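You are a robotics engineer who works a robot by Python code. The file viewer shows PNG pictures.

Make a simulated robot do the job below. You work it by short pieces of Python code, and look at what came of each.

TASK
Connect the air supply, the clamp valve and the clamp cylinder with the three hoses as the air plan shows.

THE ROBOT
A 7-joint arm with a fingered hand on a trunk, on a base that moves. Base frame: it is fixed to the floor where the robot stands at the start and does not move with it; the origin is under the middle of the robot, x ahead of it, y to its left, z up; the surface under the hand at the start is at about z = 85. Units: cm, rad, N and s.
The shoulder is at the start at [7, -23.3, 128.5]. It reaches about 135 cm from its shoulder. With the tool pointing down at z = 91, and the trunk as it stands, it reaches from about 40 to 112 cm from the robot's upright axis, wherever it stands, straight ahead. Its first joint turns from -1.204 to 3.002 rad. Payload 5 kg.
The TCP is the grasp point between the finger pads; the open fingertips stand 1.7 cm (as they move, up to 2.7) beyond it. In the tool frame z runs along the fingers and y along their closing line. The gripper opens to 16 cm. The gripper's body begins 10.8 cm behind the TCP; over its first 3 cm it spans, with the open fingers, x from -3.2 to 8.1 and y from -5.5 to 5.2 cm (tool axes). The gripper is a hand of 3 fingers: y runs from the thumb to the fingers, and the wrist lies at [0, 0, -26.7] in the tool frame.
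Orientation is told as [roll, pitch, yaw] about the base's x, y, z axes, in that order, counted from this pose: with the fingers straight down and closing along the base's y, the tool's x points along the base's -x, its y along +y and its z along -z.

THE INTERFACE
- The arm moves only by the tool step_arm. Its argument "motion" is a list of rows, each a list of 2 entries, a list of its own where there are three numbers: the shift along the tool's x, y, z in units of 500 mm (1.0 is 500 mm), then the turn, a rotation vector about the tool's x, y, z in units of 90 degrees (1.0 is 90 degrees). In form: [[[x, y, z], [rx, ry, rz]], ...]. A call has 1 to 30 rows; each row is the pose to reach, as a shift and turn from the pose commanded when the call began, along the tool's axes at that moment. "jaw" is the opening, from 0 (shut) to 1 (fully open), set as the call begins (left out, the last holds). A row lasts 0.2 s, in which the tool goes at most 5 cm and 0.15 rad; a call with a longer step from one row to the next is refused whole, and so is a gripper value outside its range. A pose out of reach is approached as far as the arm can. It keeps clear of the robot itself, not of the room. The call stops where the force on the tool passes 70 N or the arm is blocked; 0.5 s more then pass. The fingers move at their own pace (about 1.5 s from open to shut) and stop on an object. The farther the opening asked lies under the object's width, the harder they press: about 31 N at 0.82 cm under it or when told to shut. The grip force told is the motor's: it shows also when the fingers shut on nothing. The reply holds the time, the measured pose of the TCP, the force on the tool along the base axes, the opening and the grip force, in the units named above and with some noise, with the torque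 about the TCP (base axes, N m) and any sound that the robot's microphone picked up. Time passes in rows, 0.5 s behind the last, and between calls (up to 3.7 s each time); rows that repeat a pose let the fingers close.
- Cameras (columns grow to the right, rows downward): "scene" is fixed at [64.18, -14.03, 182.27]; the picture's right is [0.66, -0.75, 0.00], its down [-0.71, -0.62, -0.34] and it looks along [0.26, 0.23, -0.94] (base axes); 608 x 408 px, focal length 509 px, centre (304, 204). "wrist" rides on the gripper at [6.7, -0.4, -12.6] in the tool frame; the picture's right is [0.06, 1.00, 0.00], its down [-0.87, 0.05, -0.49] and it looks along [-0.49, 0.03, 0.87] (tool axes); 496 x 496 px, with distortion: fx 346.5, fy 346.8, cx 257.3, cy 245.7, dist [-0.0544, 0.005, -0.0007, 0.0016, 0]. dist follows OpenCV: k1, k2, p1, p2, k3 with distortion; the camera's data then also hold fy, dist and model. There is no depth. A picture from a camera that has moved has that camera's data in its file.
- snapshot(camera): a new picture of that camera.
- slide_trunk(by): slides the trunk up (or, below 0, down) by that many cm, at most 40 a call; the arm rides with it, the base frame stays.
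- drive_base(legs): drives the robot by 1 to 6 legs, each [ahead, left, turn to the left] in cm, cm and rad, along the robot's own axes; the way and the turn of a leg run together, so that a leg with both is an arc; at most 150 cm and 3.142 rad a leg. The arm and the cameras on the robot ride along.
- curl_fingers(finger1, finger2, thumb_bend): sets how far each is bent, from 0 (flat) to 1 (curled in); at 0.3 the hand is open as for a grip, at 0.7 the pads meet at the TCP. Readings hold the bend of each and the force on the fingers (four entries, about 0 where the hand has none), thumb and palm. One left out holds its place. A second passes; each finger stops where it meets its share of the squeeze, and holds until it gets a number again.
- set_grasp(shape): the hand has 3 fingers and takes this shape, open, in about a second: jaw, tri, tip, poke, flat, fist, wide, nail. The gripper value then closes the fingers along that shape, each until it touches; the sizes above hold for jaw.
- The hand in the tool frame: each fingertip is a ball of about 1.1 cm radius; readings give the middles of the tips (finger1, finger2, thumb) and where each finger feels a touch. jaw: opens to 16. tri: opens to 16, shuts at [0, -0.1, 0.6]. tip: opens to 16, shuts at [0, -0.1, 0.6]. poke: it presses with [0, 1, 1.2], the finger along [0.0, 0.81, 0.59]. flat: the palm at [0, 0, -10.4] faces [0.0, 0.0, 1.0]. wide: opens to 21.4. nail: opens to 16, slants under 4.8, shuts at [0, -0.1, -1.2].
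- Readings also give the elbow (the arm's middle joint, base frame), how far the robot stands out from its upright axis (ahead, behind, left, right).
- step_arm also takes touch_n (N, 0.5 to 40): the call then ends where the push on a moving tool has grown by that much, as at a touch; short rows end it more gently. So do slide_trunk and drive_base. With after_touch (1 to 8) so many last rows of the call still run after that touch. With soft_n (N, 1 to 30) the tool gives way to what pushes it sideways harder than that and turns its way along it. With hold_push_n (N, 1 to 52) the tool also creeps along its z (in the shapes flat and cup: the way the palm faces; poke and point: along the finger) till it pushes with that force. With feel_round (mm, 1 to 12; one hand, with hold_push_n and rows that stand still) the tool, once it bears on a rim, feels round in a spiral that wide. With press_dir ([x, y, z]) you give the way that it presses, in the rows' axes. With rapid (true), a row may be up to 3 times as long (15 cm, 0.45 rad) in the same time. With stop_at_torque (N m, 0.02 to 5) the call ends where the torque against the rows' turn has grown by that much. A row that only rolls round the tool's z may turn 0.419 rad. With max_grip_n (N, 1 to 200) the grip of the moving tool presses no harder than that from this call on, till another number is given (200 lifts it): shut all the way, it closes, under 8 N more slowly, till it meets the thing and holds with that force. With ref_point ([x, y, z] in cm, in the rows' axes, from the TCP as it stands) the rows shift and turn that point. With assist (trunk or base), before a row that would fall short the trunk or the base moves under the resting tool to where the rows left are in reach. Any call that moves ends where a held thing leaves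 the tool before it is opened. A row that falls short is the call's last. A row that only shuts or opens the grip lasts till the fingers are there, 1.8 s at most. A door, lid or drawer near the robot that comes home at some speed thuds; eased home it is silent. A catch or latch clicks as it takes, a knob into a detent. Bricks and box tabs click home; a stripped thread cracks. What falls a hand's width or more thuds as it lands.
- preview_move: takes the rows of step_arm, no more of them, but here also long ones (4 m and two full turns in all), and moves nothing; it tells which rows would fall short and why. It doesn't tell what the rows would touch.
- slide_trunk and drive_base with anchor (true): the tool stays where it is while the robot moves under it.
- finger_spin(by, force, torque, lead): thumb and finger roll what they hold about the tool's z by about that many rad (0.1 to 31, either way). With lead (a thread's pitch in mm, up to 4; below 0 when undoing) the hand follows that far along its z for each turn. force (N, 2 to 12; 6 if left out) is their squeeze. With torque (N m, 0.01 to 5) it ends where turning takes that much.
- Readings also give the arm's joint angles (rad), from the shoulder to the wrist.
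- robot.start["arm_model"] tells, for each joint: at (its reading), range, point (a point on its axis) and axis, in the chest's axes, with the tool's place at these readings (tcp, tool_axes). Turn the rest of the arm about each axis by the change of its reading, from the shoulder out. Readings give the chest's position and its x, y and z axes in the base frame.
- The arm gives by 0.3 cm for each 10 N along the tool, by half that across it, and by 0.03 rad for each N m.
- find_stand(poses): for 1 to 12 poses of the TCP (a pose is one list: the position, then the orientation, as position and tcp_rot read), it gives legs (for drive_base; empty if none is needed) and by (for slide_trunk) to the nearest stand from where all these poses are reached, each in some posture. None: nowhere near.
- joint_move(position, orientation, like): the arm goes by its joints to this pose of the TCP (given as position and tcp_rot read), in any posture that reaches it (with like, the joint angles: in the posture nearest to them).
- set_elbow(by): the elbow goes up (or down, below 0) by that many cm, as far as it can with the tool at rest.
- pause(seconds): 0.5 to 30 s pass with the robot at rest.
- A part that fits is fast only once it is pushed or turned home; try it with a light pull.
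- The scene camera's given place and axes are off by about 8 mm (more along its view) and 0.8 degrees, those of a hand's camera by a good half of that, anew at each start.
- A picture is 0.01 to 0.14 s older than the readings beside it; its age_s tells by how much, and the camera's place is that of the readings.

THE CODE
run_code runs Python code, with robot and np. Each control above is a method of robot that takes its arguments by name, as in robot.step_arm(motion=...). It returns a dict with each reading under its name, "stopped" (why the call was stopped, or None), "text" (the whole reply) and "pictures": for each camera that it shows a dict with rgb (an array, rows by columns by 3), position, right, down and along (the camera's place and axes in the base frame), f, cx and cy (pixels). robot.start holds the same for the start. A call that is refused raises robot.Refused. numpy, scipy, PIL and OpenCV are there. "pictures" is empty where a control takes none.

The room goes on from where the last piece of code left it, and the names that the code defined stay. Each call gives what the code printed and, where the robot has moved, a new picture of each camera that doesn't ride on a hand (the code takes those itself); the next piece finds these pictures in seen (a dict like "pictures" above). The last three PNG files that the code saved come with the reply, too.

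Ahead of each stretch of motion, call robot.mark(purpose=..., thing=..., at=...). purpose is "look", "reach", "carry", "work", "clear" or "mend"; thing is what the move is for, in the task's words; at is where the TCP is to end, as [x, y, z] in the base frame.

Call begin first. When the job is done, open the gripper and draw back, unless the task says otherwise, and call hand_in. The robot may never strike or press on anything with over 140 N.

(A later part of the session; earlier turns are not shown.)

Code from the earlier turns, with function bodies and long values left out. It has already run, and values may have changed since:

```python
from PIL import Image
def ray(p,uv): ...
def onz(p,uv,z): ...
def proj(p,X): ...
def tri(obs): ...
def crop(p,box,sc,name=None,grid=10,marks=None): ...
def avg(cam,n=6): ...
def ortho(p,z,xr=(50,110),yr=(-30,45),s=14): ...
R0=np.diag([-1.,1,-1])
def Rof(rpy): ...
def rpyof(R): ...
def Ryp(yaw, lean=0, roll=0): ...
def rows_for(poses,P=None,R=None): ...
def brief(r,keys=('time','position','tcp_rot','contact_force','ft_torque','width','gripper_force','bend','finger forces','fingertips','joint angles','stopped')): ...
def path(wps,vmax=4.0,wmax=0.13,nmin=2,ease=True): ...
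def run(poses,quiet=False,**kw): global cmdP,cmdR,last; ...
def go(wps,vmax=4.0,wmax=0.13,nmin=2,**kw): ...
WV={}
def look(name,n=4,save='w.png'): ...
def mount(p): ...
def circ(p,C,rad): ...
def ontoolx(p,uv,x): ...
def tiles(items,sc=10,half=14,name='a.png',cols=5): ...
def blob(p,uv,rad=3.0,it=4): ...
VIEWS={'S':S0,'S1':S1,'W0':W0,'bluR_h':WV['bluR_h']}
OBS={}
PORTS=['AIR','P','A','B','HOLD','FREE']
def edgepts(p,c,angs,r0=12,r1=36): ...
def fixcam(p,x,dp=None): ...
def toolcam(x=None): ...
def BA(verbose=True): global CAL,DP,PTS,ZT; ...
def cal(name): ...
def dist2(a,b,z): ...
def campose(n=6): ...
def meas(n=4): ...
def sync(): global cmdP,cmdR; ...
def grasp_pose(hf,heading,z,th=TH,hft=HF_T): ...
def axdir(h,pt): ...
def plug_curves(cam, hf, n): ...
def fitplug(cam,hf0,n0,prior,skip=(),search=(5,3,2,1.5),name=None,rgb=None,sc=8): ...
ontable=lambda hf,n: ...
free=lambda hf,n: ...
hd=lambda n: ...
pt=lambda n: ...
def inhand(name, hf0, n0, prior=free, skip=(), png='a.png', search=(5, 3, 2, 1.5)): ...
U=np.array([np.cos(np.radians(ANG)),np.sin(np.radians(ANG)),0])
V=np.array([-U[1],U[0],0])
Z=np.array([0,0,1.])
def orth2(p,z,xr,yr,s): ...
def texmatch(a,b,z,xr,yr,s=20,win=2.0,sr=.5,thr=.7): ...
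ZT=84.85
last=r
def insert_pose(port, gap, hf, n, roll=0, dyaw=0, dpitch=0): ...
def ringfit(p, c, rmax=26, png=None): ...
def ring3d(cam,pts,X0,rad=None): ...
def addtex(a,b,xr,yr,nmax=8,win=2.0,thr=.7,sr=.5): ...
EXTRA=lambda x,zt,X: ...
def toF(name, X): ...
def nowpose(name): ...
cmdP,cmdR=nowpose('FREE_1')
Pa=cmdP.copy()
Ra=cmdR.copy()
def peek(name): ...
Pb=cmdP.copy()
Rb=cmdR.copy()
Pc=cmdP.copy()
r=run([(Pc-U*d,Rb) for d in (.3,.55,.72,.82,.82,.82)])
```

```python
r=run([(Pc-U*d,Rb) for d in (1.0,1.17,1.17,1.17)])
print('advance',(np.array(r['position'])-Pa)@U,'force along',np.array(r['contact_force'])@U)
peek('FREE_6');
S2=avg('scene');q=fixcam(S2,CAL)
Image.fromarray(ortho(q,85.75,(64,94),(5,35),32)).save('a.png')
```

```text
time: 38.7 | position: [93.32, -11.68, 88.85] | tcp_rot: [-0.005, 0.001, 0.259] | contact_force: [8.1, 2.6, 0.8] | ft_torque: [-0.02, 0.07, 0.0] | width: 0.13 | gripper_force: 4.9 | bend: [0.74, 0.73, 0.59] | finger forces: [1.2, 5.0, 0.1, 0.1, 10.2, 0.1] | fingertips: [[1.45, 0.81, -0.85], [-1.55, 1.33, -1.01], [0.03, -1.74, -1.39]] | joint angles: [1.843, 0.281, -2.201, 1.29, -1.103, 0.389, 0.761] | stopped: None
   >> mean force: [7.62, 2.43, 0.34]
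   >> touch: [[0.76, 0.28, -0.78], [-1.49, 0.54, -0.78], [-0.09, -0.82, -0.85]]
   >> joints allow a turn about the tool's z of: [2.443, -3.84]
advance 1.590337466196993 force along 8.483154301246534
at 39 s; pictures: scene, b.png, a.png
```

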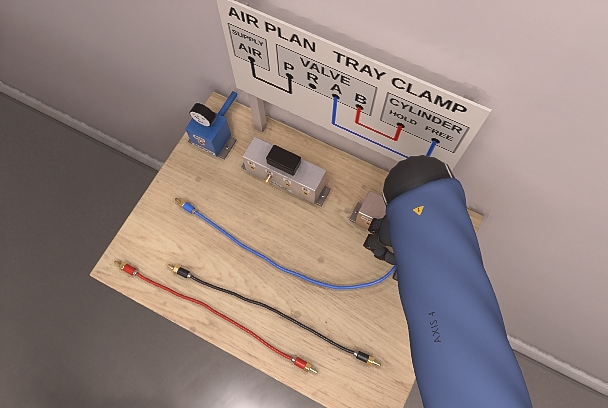

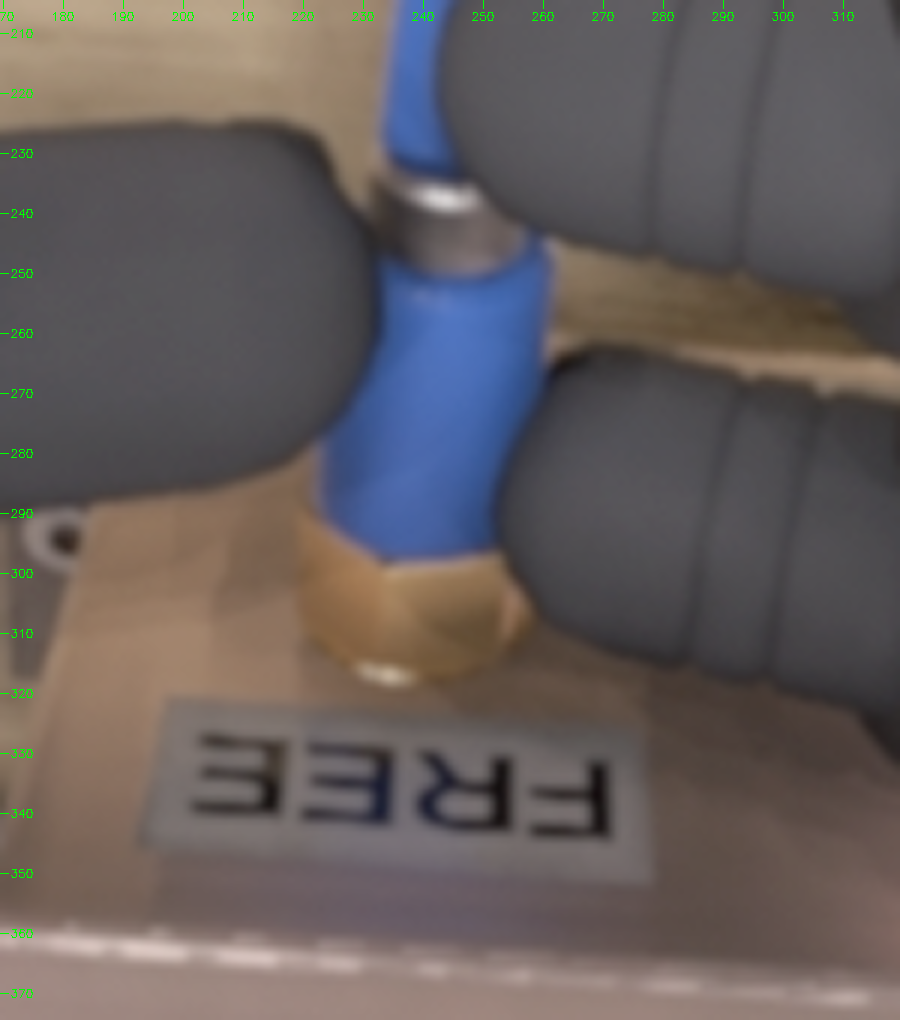

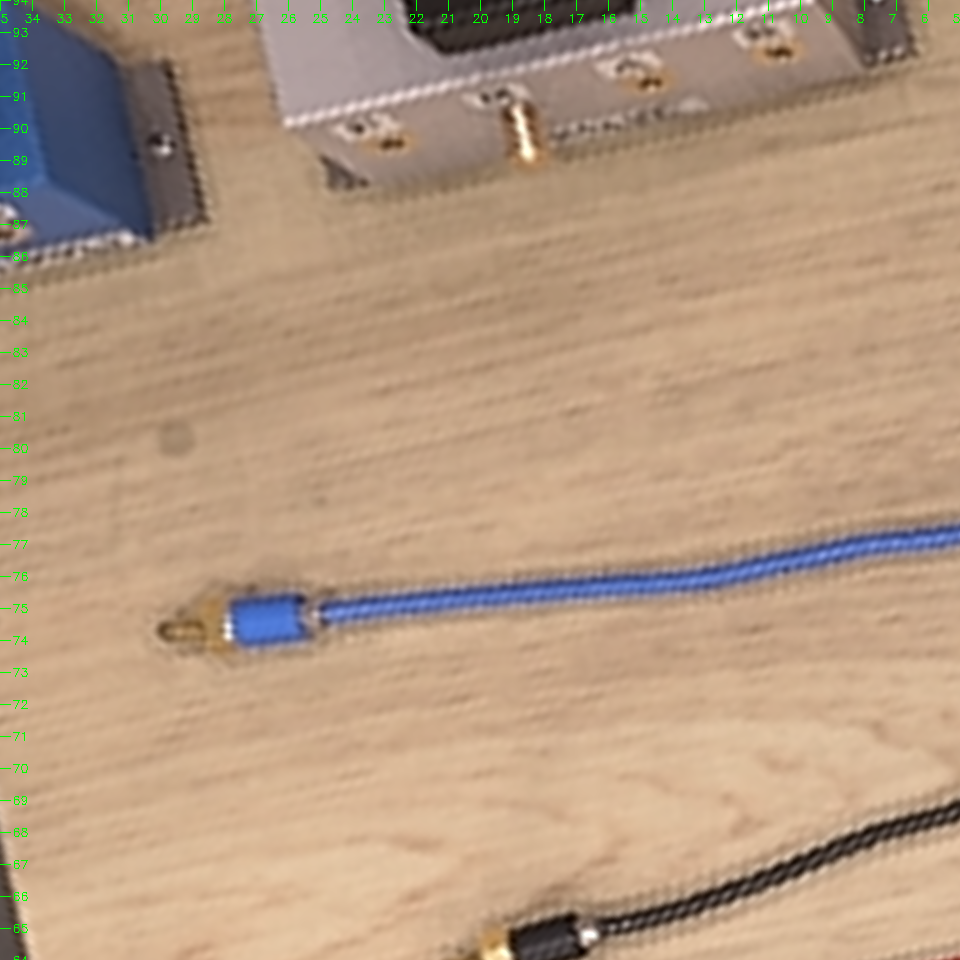

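```python
def seq(wps,start=None,**kw):
    global cmdP,cmdR
    sv=(cmdP,cmdR)
    if start is not None: cmdP,cmdR=start
    pp=path(wps,**kw);cmdP,cmdR=sv;return pp
TH=7;HFT=(-2.72,-0.38)
off=np.array(last['position'])-cmdP-U*.25;print('offset',off)
Pg,Rg=grasp_pose((74.45,28.6),96.5,88.0,th=TH,hft=HFT);print(Pg)
P1=cmdP+U*.2
robot.mark(purpose='clear',thing='blue hose plug in FREE',at=list(map(float,P1-U*1.5+Z*4)))
r=run([(P1,cmdR),(P1,cmdR),(P1-U*.1+Z*.4,cmdR),(P1-U*.5+Z*1.8,cmdR),(P1-U*1.5+Z*4,cmdR)],jaw=3.2/16,quiet=True);print(r['position'],r['width'],r['contact_force'],r['stopped'])
robot.mark(purpose='reach',thing='blue hose, left plug',at=list(map(float,Pg)))
pp=path([(np.array([86.,-6,95.]),Ryp(32)),(Pg+[1.5,-4,5.5],Ryp(95)),(Pg,Rg)]);print(len(pp),robot.preview_move(motion=rows_for(pp))['text'])
r=run(pp)
p=look('bluL_h')
q=cal(p);hf,n,e,k=fitplug(q,np.array([74.45,28.6,ZT+.76]),axdir(np.radians(96.5),0),ontable,name='a.png',search=(10,6,3,2,1.5));print(hf,hd(n),pt(n),e,k,'F',toF('bluL_h',hf))
```

```text
offset [ 0.15 -0.06  0.09]
[74.72 25.87 88.  ]
[91.73, -12.2, 92.79] 3.11 [0.5, -0.3, 0.3] None
13 every row is in reach
fingertips at the last pose, as now bent (base frame): [[72.6, 23.7, 89.3], [71.8, 26.6, 89.3], [77.5, 26.5, 89.3]]
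time: 44.7 | position: [74.64, 25.82, 87.87] | tcp_rot: [0.007, -0.003, 1.804] | contact_force: [-0.4, 0.6, 0.8] | ft_torque: [-0.01, -0.02, 0.01] | width: 3.11 | gripper_force: 0.1 | bend: [0.67, 0.67, 0.52] | finger forces: [0.0, 0.0, 0.0, 0.1, 0.0, 0.0] | fingertips: [[1.45, 2.57, -1.19], [-1.5, 2.64, -1.22], [0.01, -2.84, -1.26]] | joint angles: [1.906, -0.187, -2.168, 1.415, -0.96, 0.424, -0.173] | stopped: None
   >> joints allow a turn about the tool's z of: [3.316, -3.142]
[74.38 28.4  85.74] 96.8 0.4 0.39 47 F [ 2.59 -0.28 -2.07]
at 45 s; pictures: scene, w.png, a.png
```

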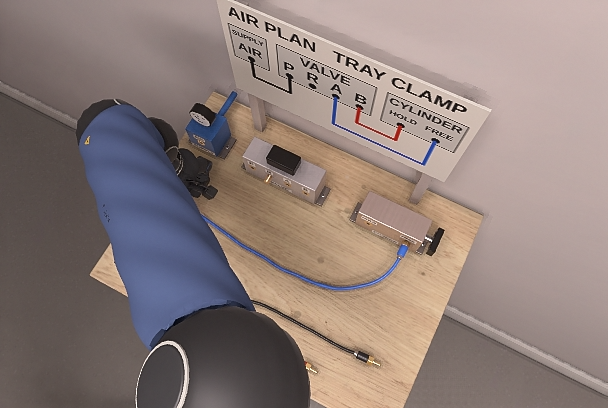

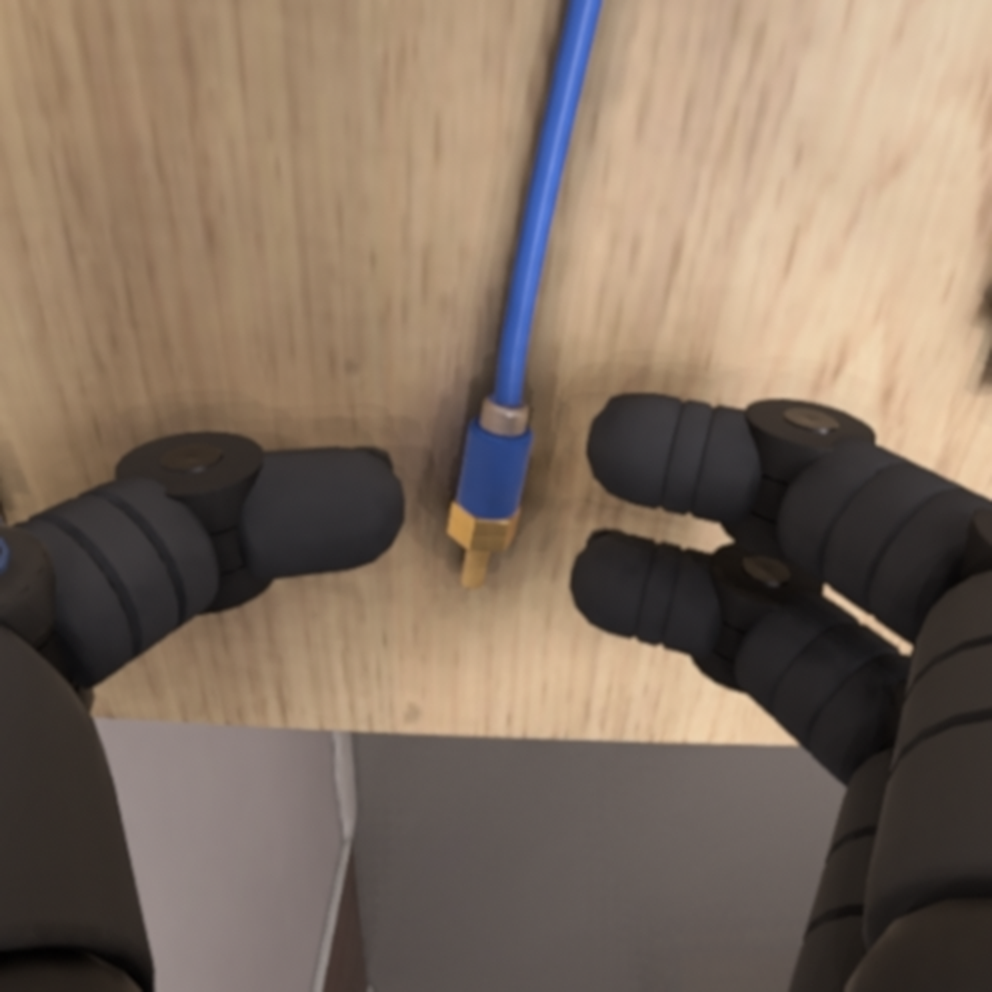

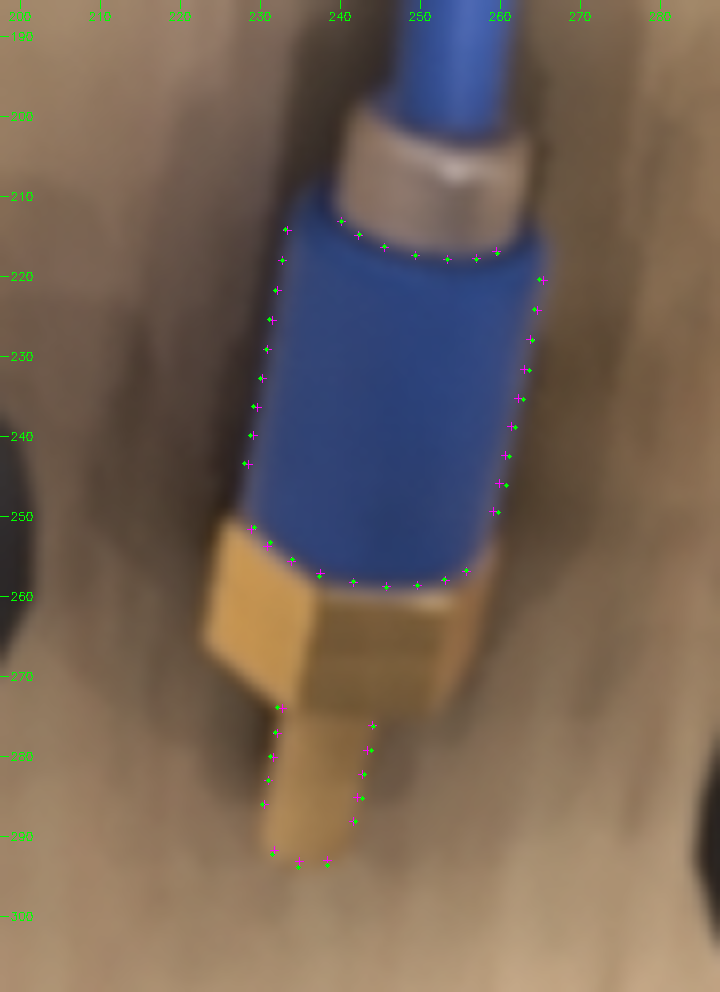

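```python
def down_and_grip(view,hf,n,name,hft=HFT,th=TH):
    global cmdP,cmdR
    cmdP,cmdR=nowpose(view)
    P,R=grasp_pose(hf,hd(n),85.2,th=th,hft=hft)
    r=go([(P+[0,0,1.2],R),(P,R)],vmax=1.2,quiet=True);print(r['position'],r['contact_force'],r['finger forces'],r['stopped'])
    r=run([(cmdP,cmdR)]*4,hold_push_n=3,quiet=True);print(r['position'],r['contact_force'],r['finger forces'],r.get('touch'))
    look(name+'0',save=None)
    o=inhand(name+'0',[-hft[0],hft[1],.9],axdir(np.radians(-th),0),lambda hf,n:[(hf[2]-.9)/.05,n[2]/.02],search=(8,5,3,2,1.5),png=None);print('before',o[0],hd(o[1]),pt(o[1]),o[2:])
    if abs(o[0][0]+hft[0])>.22 or abs(o[0][1]-hft[1])>.4 or sum(r['finger forces'])<1: print('not closing');return o
    return shut(name)
def shut(name):
    r=run([(cmdP,cmdR)]*10,jaw=0,hold_push_n=3)
    look(name)
    o=inhand(name,[2.72,-.2,.88],axdir(0,0),search=(8,5,3,2,1.5));print(o[0],hd(o[1]),pt(o[1]),o[2:]);return o
robot.mark(purpose='reach',thing='blue hose, left plug',at=[74.7,25.7,84.9])
o=down_and_grip('bluL_h',hf,n,'bluL_g')
```

```text
[74.78, 25.66, 85.33] [0.8, 0.7, 0.2] [0.0, 0.1, 0.1, 0.0, 0.0, 0.0] None
[74.69, 25.74, 84.98] [0.1, -0.3, -0.1] [0.0, 0.0, 0.1, 0.1, 0.0, 0.0] None
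before [ 2.63 -0.19  0.91] -6.8 -0.0 (0.32, 46)
not closing
at 47 s; pictures: scene
```

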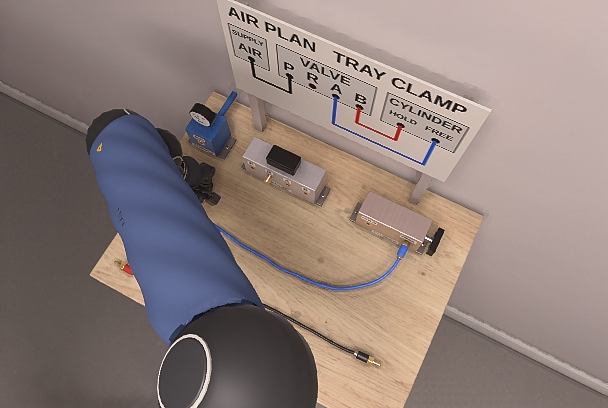

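```python
Pn=cmdP+cmdR@np.array([.08,.12,0])
r=run([(Pn,cmdR)]*3,hold_push_n=3,quiet=True);print(r['position'],r['contact_force'],r['finger forces'])
if sum(r['finger forces'])>1: o=shut('bluL_g')
```

```text
[74.78, 25.55, 84.76] [-1.2, -1.3, 4.0] [1.7, 1.6, 0.0, 0.0, 0.5, 0.0]
time: 50.5 | position: [74.74, 25.56, 84.74] | tcp_rot: [-0.001, 0.0, 1.814] | contact_force: [0.0, 0.2, 0.6] | ft_torque: [-0.03, 0.0, 0.03] | width: 0.47 | gripper_force: 26.3 | bend: [0.76, 0.73, 0.59] | finger forces: [3.6, 13.3, 0.0, 0.0, 24.3, 0.1] | fingertips: [[1.47, 0.57, -1.16], [-1.49, 1.44, -1.27], [0.04, -1.66, -1.51]] | joint angles: [1.85, -0.182, -2.162, 1.405, -0.974, 0.365, -0.197] | stopped: None
   >> mean force: [-0.66, -0.16, 3.28]
   >> touch: [[0.61, 0.38, -1.06], [-1.54, 0.65, -1.06], [0.05, -0.76, -1.08]]
   >> joints allow a turn about the tool's z of: [3.316, -3.142]
[ 2.85 -0.1   0.92] -0.0 0.4 (0.37, 36)
at 51 s; pictures: scene, w.png, a.png
```

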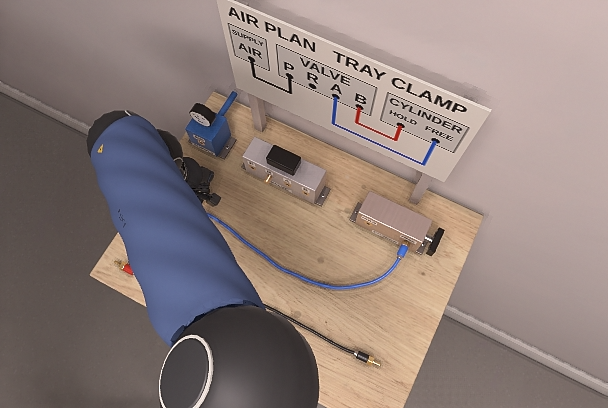

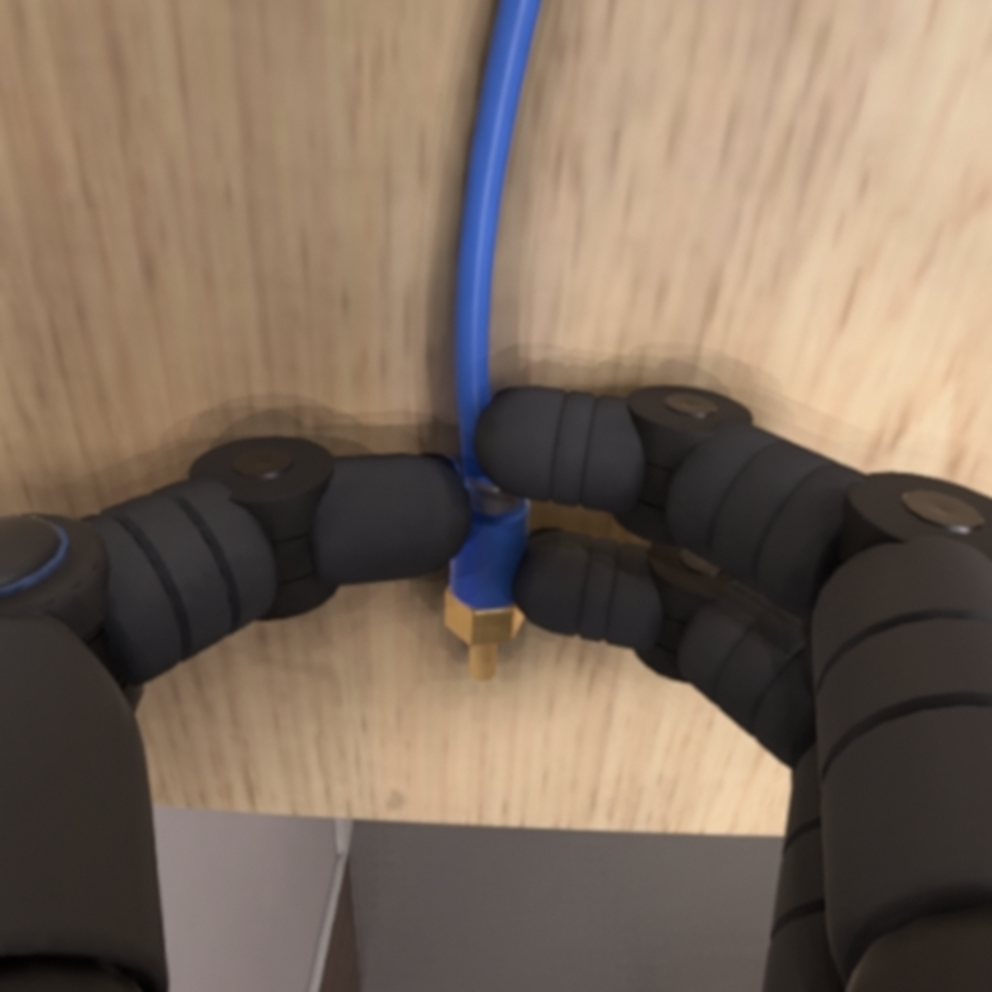

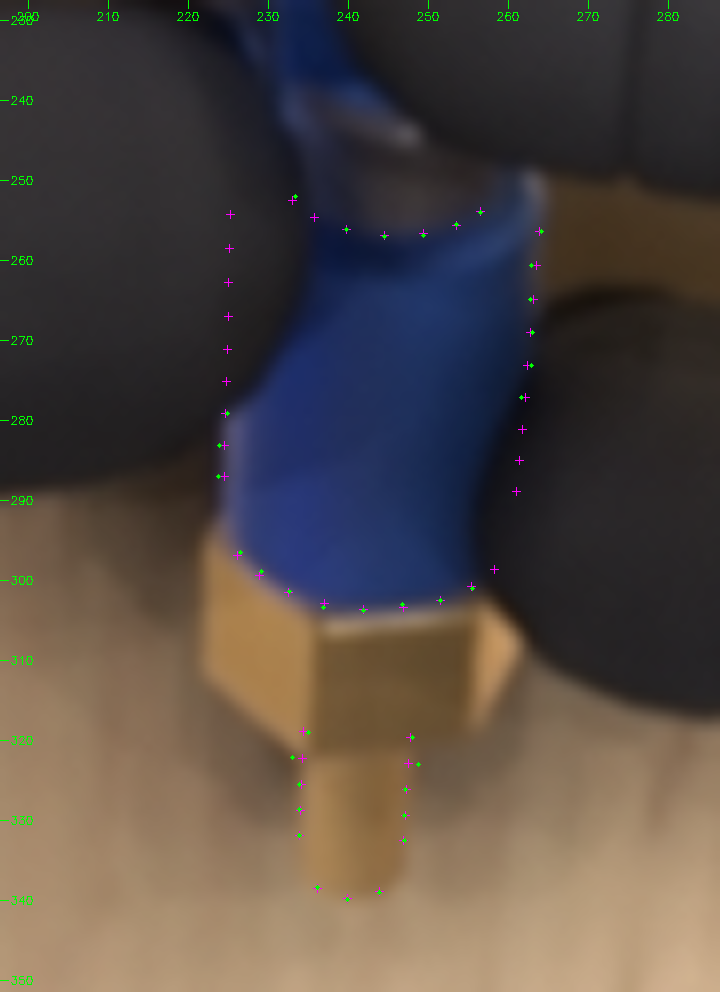

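```python
uvz=lambda X:np.array([X@U,X@V,X[2]])
xyz=lambda u,v,z:u*U+v*V+z*Z
s0,w0=cal('S'),cal('W0')
for nm,a,b in(('coilL',(266,157.7),(263.7,329.3)),('coilR',(292.7,171),(219,335)),('silencer tip',(266.3,181.5),(254,286)),('gauge',(199.5,118.5),(392.5,323)),('vTL',(242.5,155.5),(301.5,304.5))):
    X,e=tri([(s0,a),(w0,b)]);print(nm,uvz(X),e)
for k in PORTS: print(k,uvz(PTS[k]))
HF=np.array([2.85,-.12,.85]);N=axdir(0,0)
P,R=insert_pose(PTS['A'],3.2,HF,N,roll=25);print(uvz(P),uvz(cmdP))
pu=uvz(P)
wps=[(cmdP+[0,-.3,2.2],Ryp(98)),(xyz(80.5,-1,88.7),Ryp(48,0,12)),(xyz(82.4,pu[1]+.5,pu[2]),Ryp(17,0,23)),(P,R)]
pp=path(wps,2.5,.12);print(len(pp),robot.preview_move(motion=rows_for(pp))['text'])
```

```text
coilL [92.02 -3.05 95.29] [0.02, 0.02]
coilR [92.03 -8.7  95.13] [0.12, 0.12]
silencer tip [89.78 -3.83 89.22] [0.01, 0.01]
gauge [93.22 12.23 95.96] [0.05, 0.05]
vTL [91.35  2.02 92.53] [0.04, 0.04]
AIR [91.09 12.18 89.41]
P [91.1   0.15 89.4 ]
A [91.06 -7.85 89.4 ]
B [ 91.04 -11.86  89.4 ]
HOLD [ 91.01 -25.39  89.4 ]
FREE [ 90.99 -33.34  89.41]
[85.01 -7.39 88.68] [78.64  7.41 84.74]
15 every row is in reach
fingertips at the last pose, as now bent (base frame): [[82.8, 12.4, 90.1], [85.5, 13.8, 90.5], [84.7, 10.7, 89.4]]
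at 55 s; pictures: scene
```

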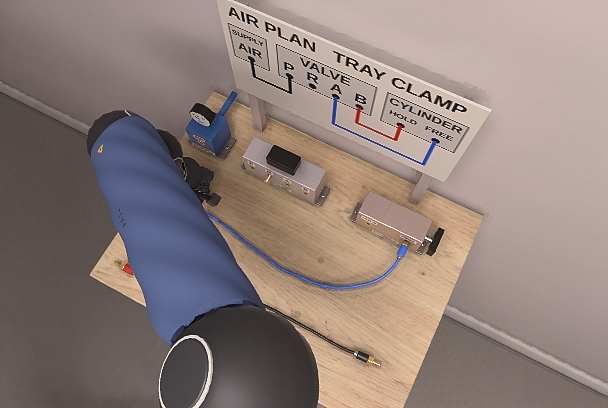

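```python
look('bluL_g2',save=None);o=inhand('bluL_g2',HF,N);print(o[0],hd(o[1]),pt(o[1]),o[2:])
if abs(o[0][0]-2.85)<.25 and abs(hd(o[1]))<5:
    robot.mark(purpose='carry',thing='blue hose plug to valve port A',at=list(map(float,P)))
    r=run(pp)
    p=look('A_1')
    o=inhand('A_1',HF,N,search=(8,5,3,2,1.5));print(o[0],hd(o[1]),pt(o[1]),o[2:])
    print(proj(cal(p),PTS['A']))
```

```text
[ 2.8  -0.11  0.92] -1.2 0.4 (0.3, 32)
time: 63.1 | position: [84.24, 12.65, 88.72] | tcp_rot: [0.438, -0.009, 0.234] | contact_force: [-0.2, -0.1, -1.0] | ft_torque: [0.04, 0.01, -0.03] | width: 0.23 | gripper_force: 5.4 | bend: [0.75, 0.73, 0.59] | finger forces: [0.7, 2.9, 0.0, 0.1, 7.6, 0.0] | fingertips: [[1.56, 0.72, -1.01], [-1.48, 1.37, -1.15], [-0.03, -1.73, -1.27]] | joint angles: [1.616, 0.297, -1.789, 1.41, -1.018, 0.333, 0.955] | stopped: None
   >> touch: [[0.68, 0.31, -0.73], [-1.51, 0.53, -0.88], [0.01, -0.81, -0.84]]
   >> joints allow a turn about the tool's z of: [2.269, -4.363]
[ 2.88 -0.11  0.51] 1.4 -1.3 (0.4, 35)
[236.94 361.62]
at 63 s; pictures: scene, w.png, a.png
```

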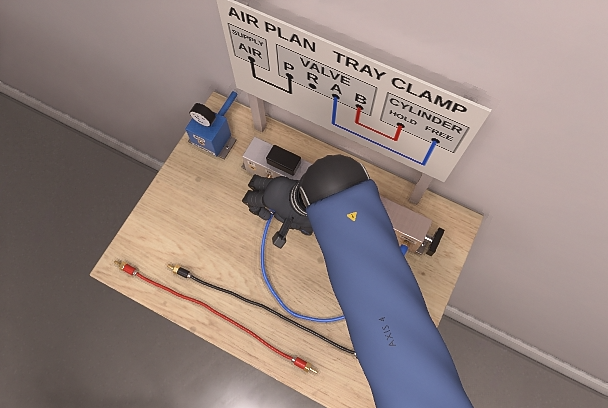

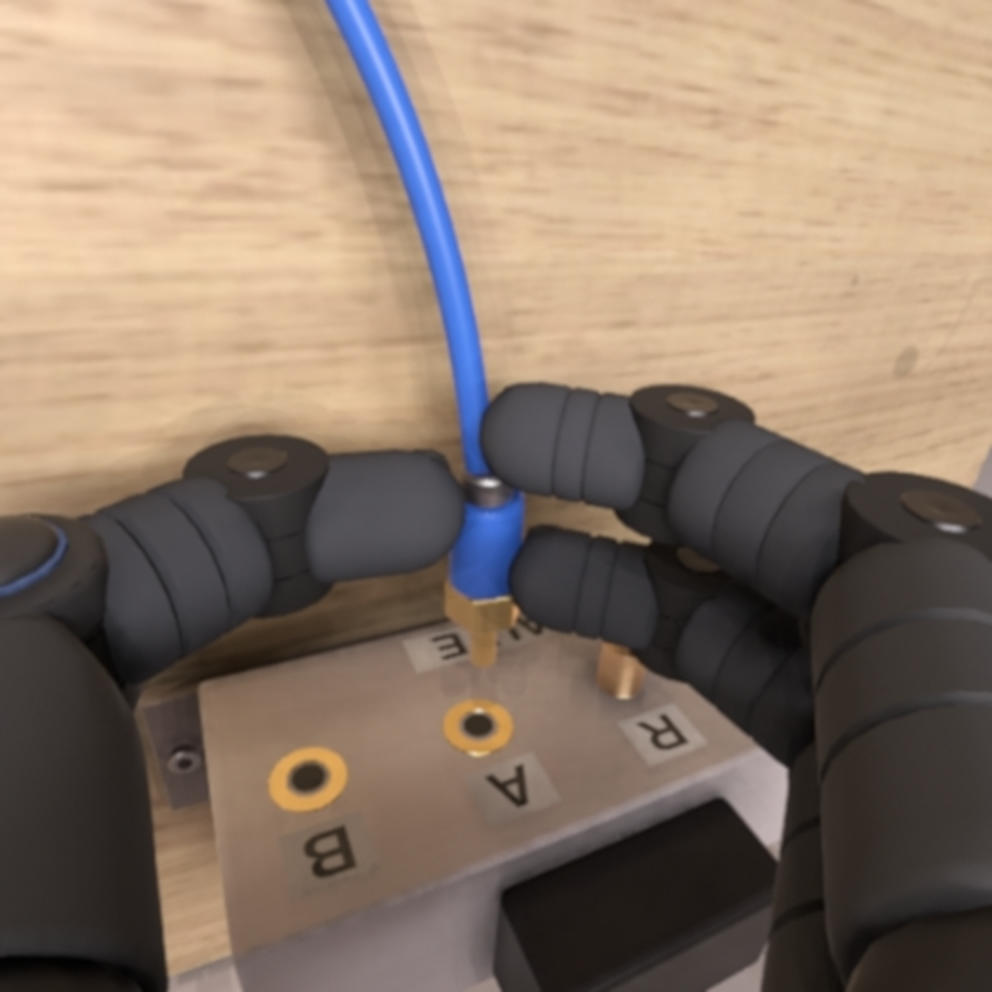

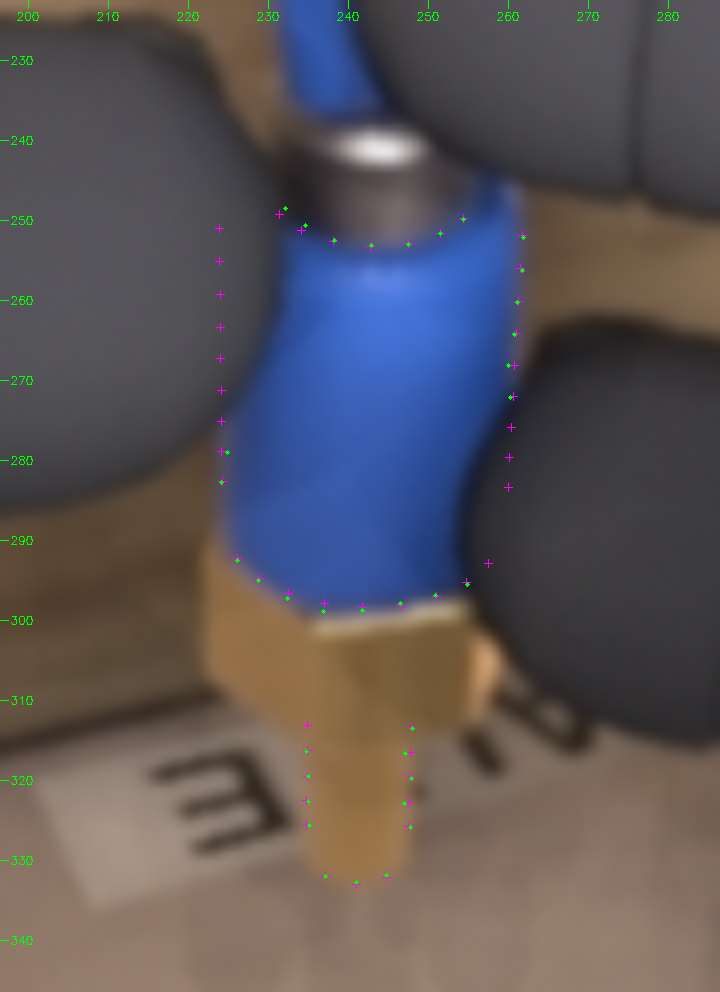

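```python
VIEWS['A_1']=WV['A_1'];OBS['A']['A_1']=blob(WV['A_1'],(239,362),7);OBS['B']['A_1']=blob(WV['A_1'],(154,388),8)
OBS['knot1']['A_1']=blob(WV['A_1'],(453,180),7)
EXTRA=lambda x,zt,X:[[(zt-84.96)/.06]]
BA(False);print(DP['A_1'])
for k in('A','B'):
    h,pts=ringfit(WV['A_1'],OBS[k]['A_1']);print(k,ring3d(cal('A_1'),pts,PTS[k]),ring3d(cal('A_1'),pts,PTS[k],.841))
look('A_1b',save=None)
for pr in (free,lambda hf,n:[(hf[0]-2.82)/.04,n[2]/.04]):
    o=inhand('A_1b',[2.85,-.11,.55],axdir(.02,-.02),pr);print(o[0],hd(o[1]),pt(o[1]),o[2:],'tip',o[0]+1.5*o[1])
pF=toF('A_1',PTS['A']);uF=toF('A_1',PTS['A']+U)-pF;print('port in F',pF,hd(uF),pt(uF))
```

```text
wrist [ 0.26 -0.06  0.13] [0.19 0.53 0.07] scene [-0.13  0.11 -0.36] [ 0.07 -0.08  0.52] table 84.96 +- 0.05 rad 1.061 cost 27.5
AIR [85.77 33.15 89.43] [0.12 0.11 0.09]
P [88.57 21.44 89.42] [0.11 0.08 0.09]
A [90.39 13.67 89.43] [0.09 0.06 0.08]
B [91.31  9.77 89.43] [0.1  0.05 0.09]
HOLD [94.43 -3.42 89.42] [0.1  0.08 0.09]
FREE [ 96.28 -11.17  89.42] [0.08 0.04 0.08]
[-0.   -0.02 -0.01 -0.    0.   -0.  ]
A (array([90.39, 13.66, 89.46]), np.float64(0.8320839706934965), np.float64(0.011524344022738164)) (array([90.5 , 13.74, 89.35]), 0.841, np.float64(0.011611583914027446))
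B (array([91.31,  9.76, 89.46]), np.float64(0.8582532188667635), np.float64(0.006984137259026024)) (array([91.06,  9.68, 89.67]), 0.841, np.float64(0.006694251151878328))
[ 2.84 -0.11  0.56] 1.4 -1.4 (0.4, 35) tip [ 4.34 -0.07  0.52]
[ 2.82 -0.11  0.58] 1.5 -1.5 (0.38, 34) tip [ 4.32 -0.07  0.54]
port in F [ 6.15 -0.11  0.86] -0.1 -0.3
at 63 s; pictures: a.png
```

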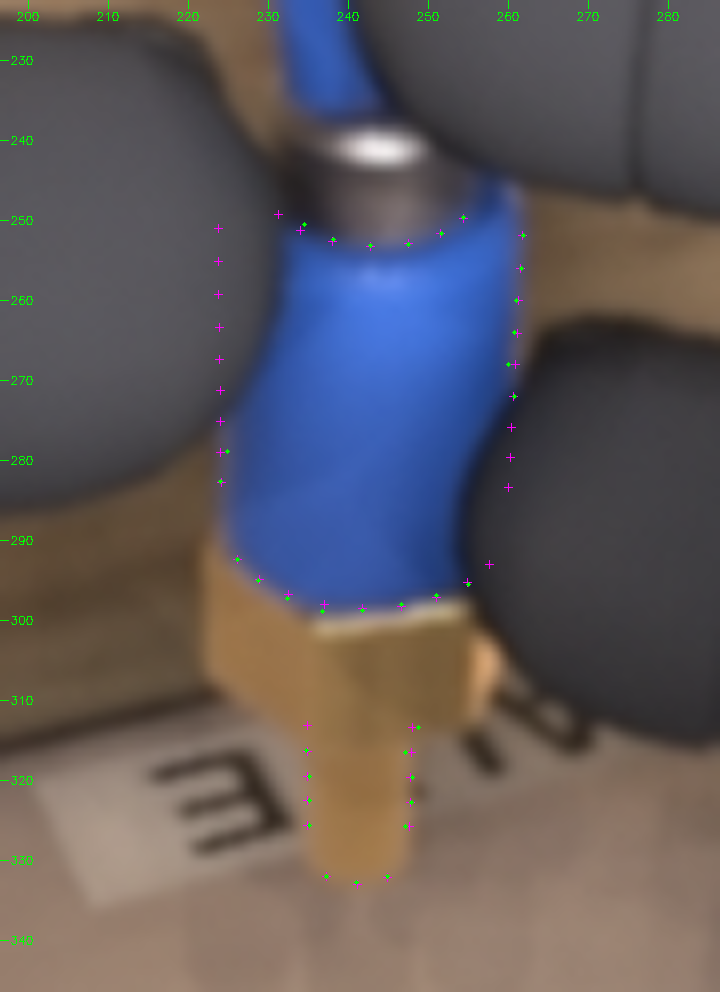

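```python
def to_mouth(view,port,HF,N,roll,name,gap=1.85,dyaw=.5):
    global cmdP,cmdR
    cmdP,cmdR=nowpose(view)
    P,R=insert_pose(PTS[port]+Z*.05,gap,HF,N,roll=roll,dyaw=dyaw)
    r=go([(P,R)],vmax=.6,nmin=4,touch_n=6)
    return mouth_check(name,port,HF,N)
def mouth_check(name,port,HF,N):
    p=look(name,save=None);q=cal(p)
    o=inhand(name,HF,N,skip=('tip',) if 0 else ());tip=o[0]+1.5*o[1];print('plug',o[0],hd(o[1]),pt(o[1]),o[2:],'tip',tip)
    pF=toF(name,PTS[port]);print('port by pose',pF)
    crop(q,(195,270,285,390),8,'b.png',marks=proj(q,PTS[port]+.84*np.array([np.cos(t)*V+np.sin(t)*Z for t in np.linspace(0,6.28,20)])))
    return o
def Fray(uv,x):
    o,d=ray(toolcam(),uv);o=R0@o;d=R0@d;return o+d*(x-o[0])/d[0]
HF=np.array([2.83,-.11,.57]);N=axdir(np.radians(1.4),np.radians(-1.4))
robot.mark(purpose='work',thing='blue hose plug into valve port A',at=list(map(float,insert_pose(PTS['A'],0,HF,N,25)[0])))
o=to_mouth('A_1','A',HF,N,25,'A_2')
```

```text
time: 64.4 | position: [85.6, 12.96, 89.05] | tcp_rot: [0.433, -0.007, 0.212] | contact_force: [0.0, 0.4, 0.0] | ft_torque: [0.04, -0.02, 0.0] | width: 0.23 | gripper_force: 4.9 | bend: [0.75, 0.73, 0.59] | finger forces: [0.9, 3.0, 0.1, 0.0, 7.9, 0.0] | fingertips: [[1.56, 0.72, -1.01], [-1.48, 1.37, -1.15], [-0.03, -1.73, -1.27]] | joint angles: [1.632, 0.279, -1.805, 1.375, -1.009, 0.351, 0.965] | stopped: None
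   >> touch: [[0.62, 0.32, -0.77], [-1.55, 0.63, -0.84], [0.04, -0.77, -0.92]]
   >> joints allow a turn about the tool's z of: [2.269, -4.363]
plug [ 3.04 -0.09  0.29] 1.4 -0.5 (0.42, 33) tip [ 4.54 -0.05  0.28]
port by pose [ 4.68 -0.2   0.52]
at 64 s; pictures: scene, a.png, b.png
```

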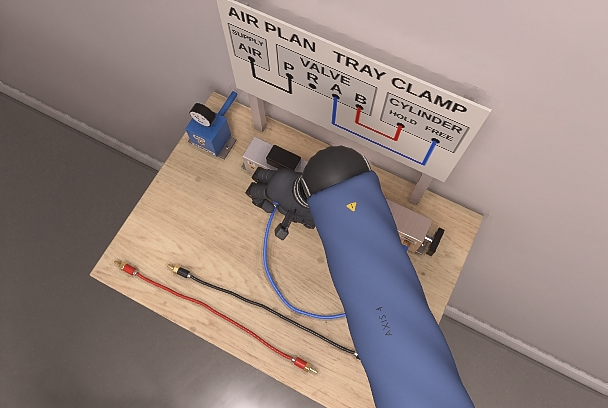

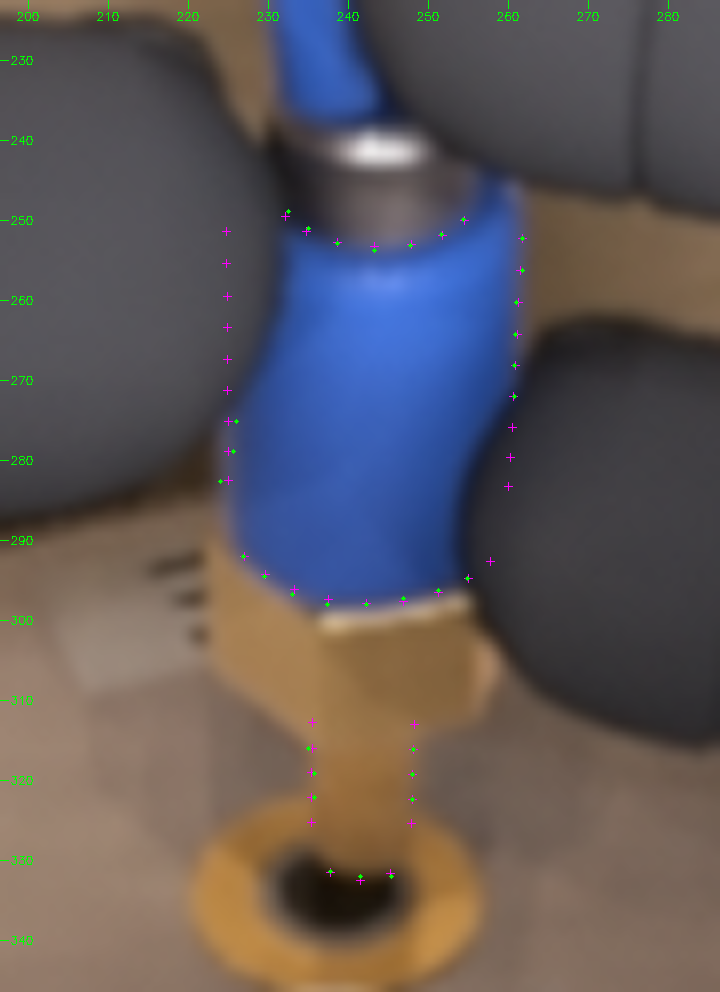

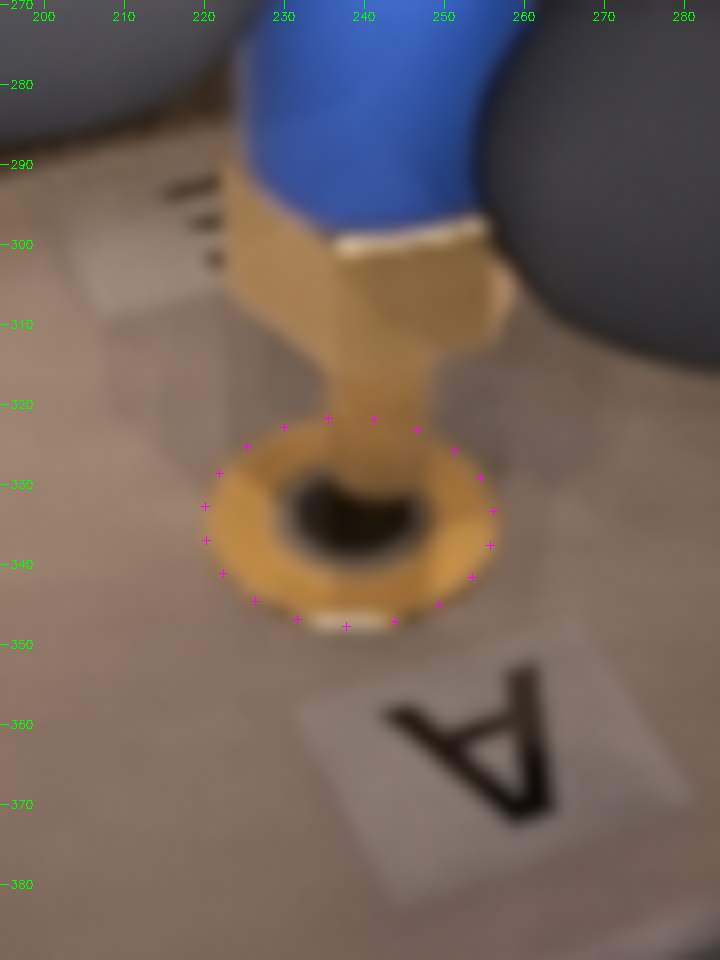

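```python
Ra=cmdR.copy();Pa=cmdP+Ra@R0@np.array([0,-.12,.06])
r=run([(Pa+U*d,Ra) for d in [.1]+list(np.arange(.3,1.51,.2))],touch_n=7)
print('advance',(np.array(r['position'])-Pa)@U)
peek('A_3');
```

```text
time: 66.6 | position: [86.76, 13.14, 89.0] | tcp_rot: [0.434, -0.011, 0.215] | contact_force: [-0.2, 2.3, 0.3] | ft_torque: [0.01, -0.04, 0.03] | width: 0.24 | gripper_force: 5.4 | bend: [0.75, 0.73, 0.59] | finger forces: [0.7, 4.2, 0.0, 0.1, 7.8, 0.0] | fingertips: [[1.56, 0.72, -1.01], [-1.48, 1.37, -1.15], [-0.03, -1.73, -1.27]] | joint angles: [1.63, 0.265, -1.806, 1.339, -1.012, 0.363, 0.946] | stopped: stopped in row 8: the force on the tool changed by as much as was asked; the commanded pose now lies on the row's line, as far along as the tool got
   >> touch: [[0.71, 0.36, -0.67], [-1.47, 0.59, -0.87], [0.01, -0.71, -0.95]]
   >> joints allow a turn about the tool's z of: [2.269, -4.363]
   >> stopped in row 8: the force on the tool changed by as much as was asked; the commanded pose now lies on the row's line, as far along as the tool got
advance 1.0186030197950144
at 67 s; pictures: scene, b.png
```

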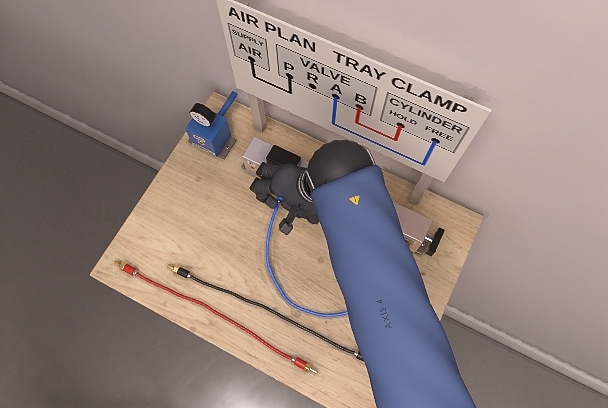

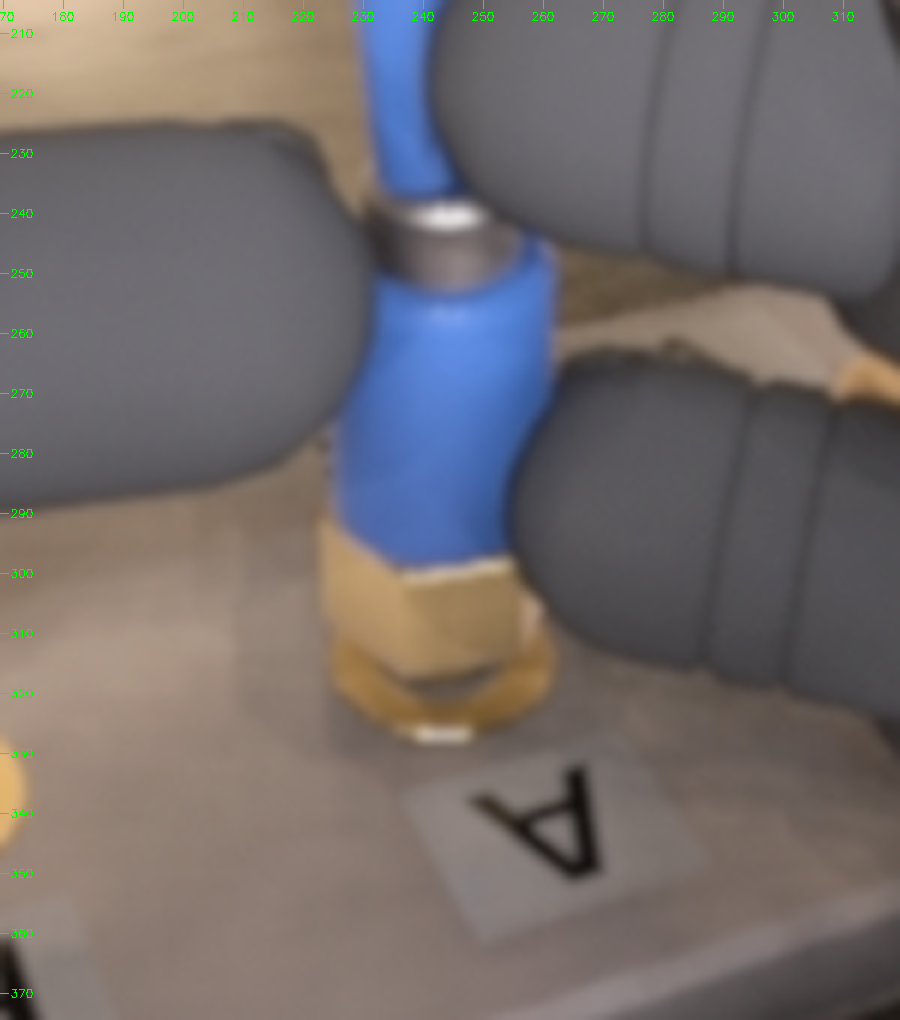

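```python
Pb=cmdP.copy();Rb=cmdR.copy()
r=run([(Pb+U*d+V*.05,Rb) for d in np.arange(.2,1.41,.2)],touch_n=28)
print('advance',(np.array(r['position'])-Pa)@U,'force along',np.array(r['contact_force'])@U)
peek('A_4');
```

```text
time: 68.5 | position: [87.59, 13.33, 88.79] | tcp_rot: [0.434, -0.01, 0.215] | contact_force: [-22.0, -5.0, 3.4] | ft_torque: [0.03, -0.23, -0.09] | width: 0.19 | gripper_force: 15.6 | bend: [0.75, 0.73, 0.59] | finger forces: [8.7, 8.1, 0.0, 0.0, 14.0, 0.0] | fingertips: [[1.48, 0.84, -1.0], [-1.54, 1.46, -1.22], [0.03, -1.6, -1.23]] | joint angles: [1.628, 0.246, -1.812, 1.299, -1.018, 0.379, 0.927] | stopped: None
   >> touch: [[0.91, 0.29, -0.76], [-1.53, 0.6, -0.92], [0.03, -0.83, -0.89]]
   >> joints allow a turn about the tool's z of: [2.269, -4.363]
   >> heard: snap
advance 1.8700246728577063 force along -22.559365068028413
at 69 s; pictures: scene, b.png
```

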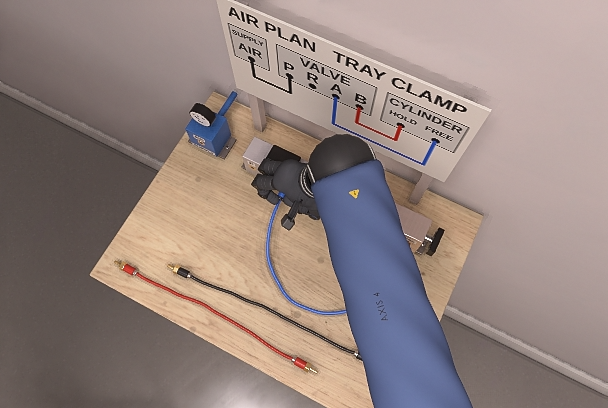

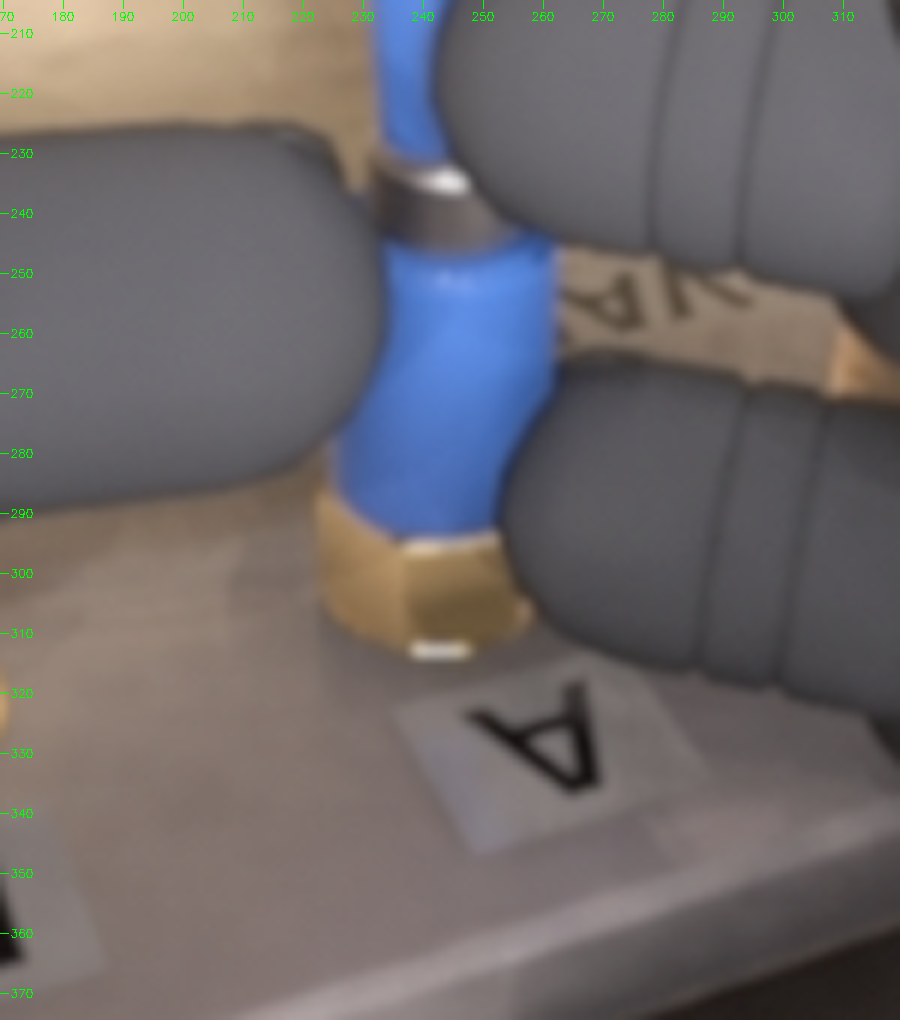

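```python
Pc=cmdP.copy()
robot.mark(purpose='work',thing='blue hose plug in A, light pull',at=list(map(float,Pc-1.05*U)))
r=run([(Pc-U*d,Rb) for d in (.35,.7,.92,1.08,1.08,1.08)])
print('advance',(np.array(r['position'])-Pa)@U,'force along',np.array(r['contact_force'])@U)
peek('A_5');
S3=avg('scene');q=fixcam(S3,CAL)
Image.fromarray(ortho(q,85.72,(52,92),(-25,35),22)).save('a.png')
```

```text
time: 70.2 | position: [87.32, 13.27, 89.09] | tcp_rot: [0.435, -0.012, 0.215] | contact_force: [8.6, 4.6, 0.8] | ft_torque: [0.07, 0.01, 0.14] | width: 0.0 | gripper_force: 28.8 | bend: [0.75, 0.73, 0.6] | finger forces: [5.1, 14.1, 0.0, 0.0, 23.2, 0.1] | fingertips: [[1.5, 0.66, -0.94], [-1.5, 1.45, -1.14], [0.03, -1.46, -1.23]] | joint angles: [1.628, 0.258, -1.805, 1.321, -1.018, 0.368, 0.934] | stopped: None
   >> mean force: [9.65, 4.93, 0.11]
   >> touch: [[0.78, 0.32, -0.82], [-1.66, 0.57, -0.69], [0.01, -0.75, -0.76]]
   >> joints allow a turn about the tool's z of: [2.269, -4.363]
advance 1.593478072518969 force along 9.436229989157184
at 70 s; pictures: scene, b.png, a.png
```

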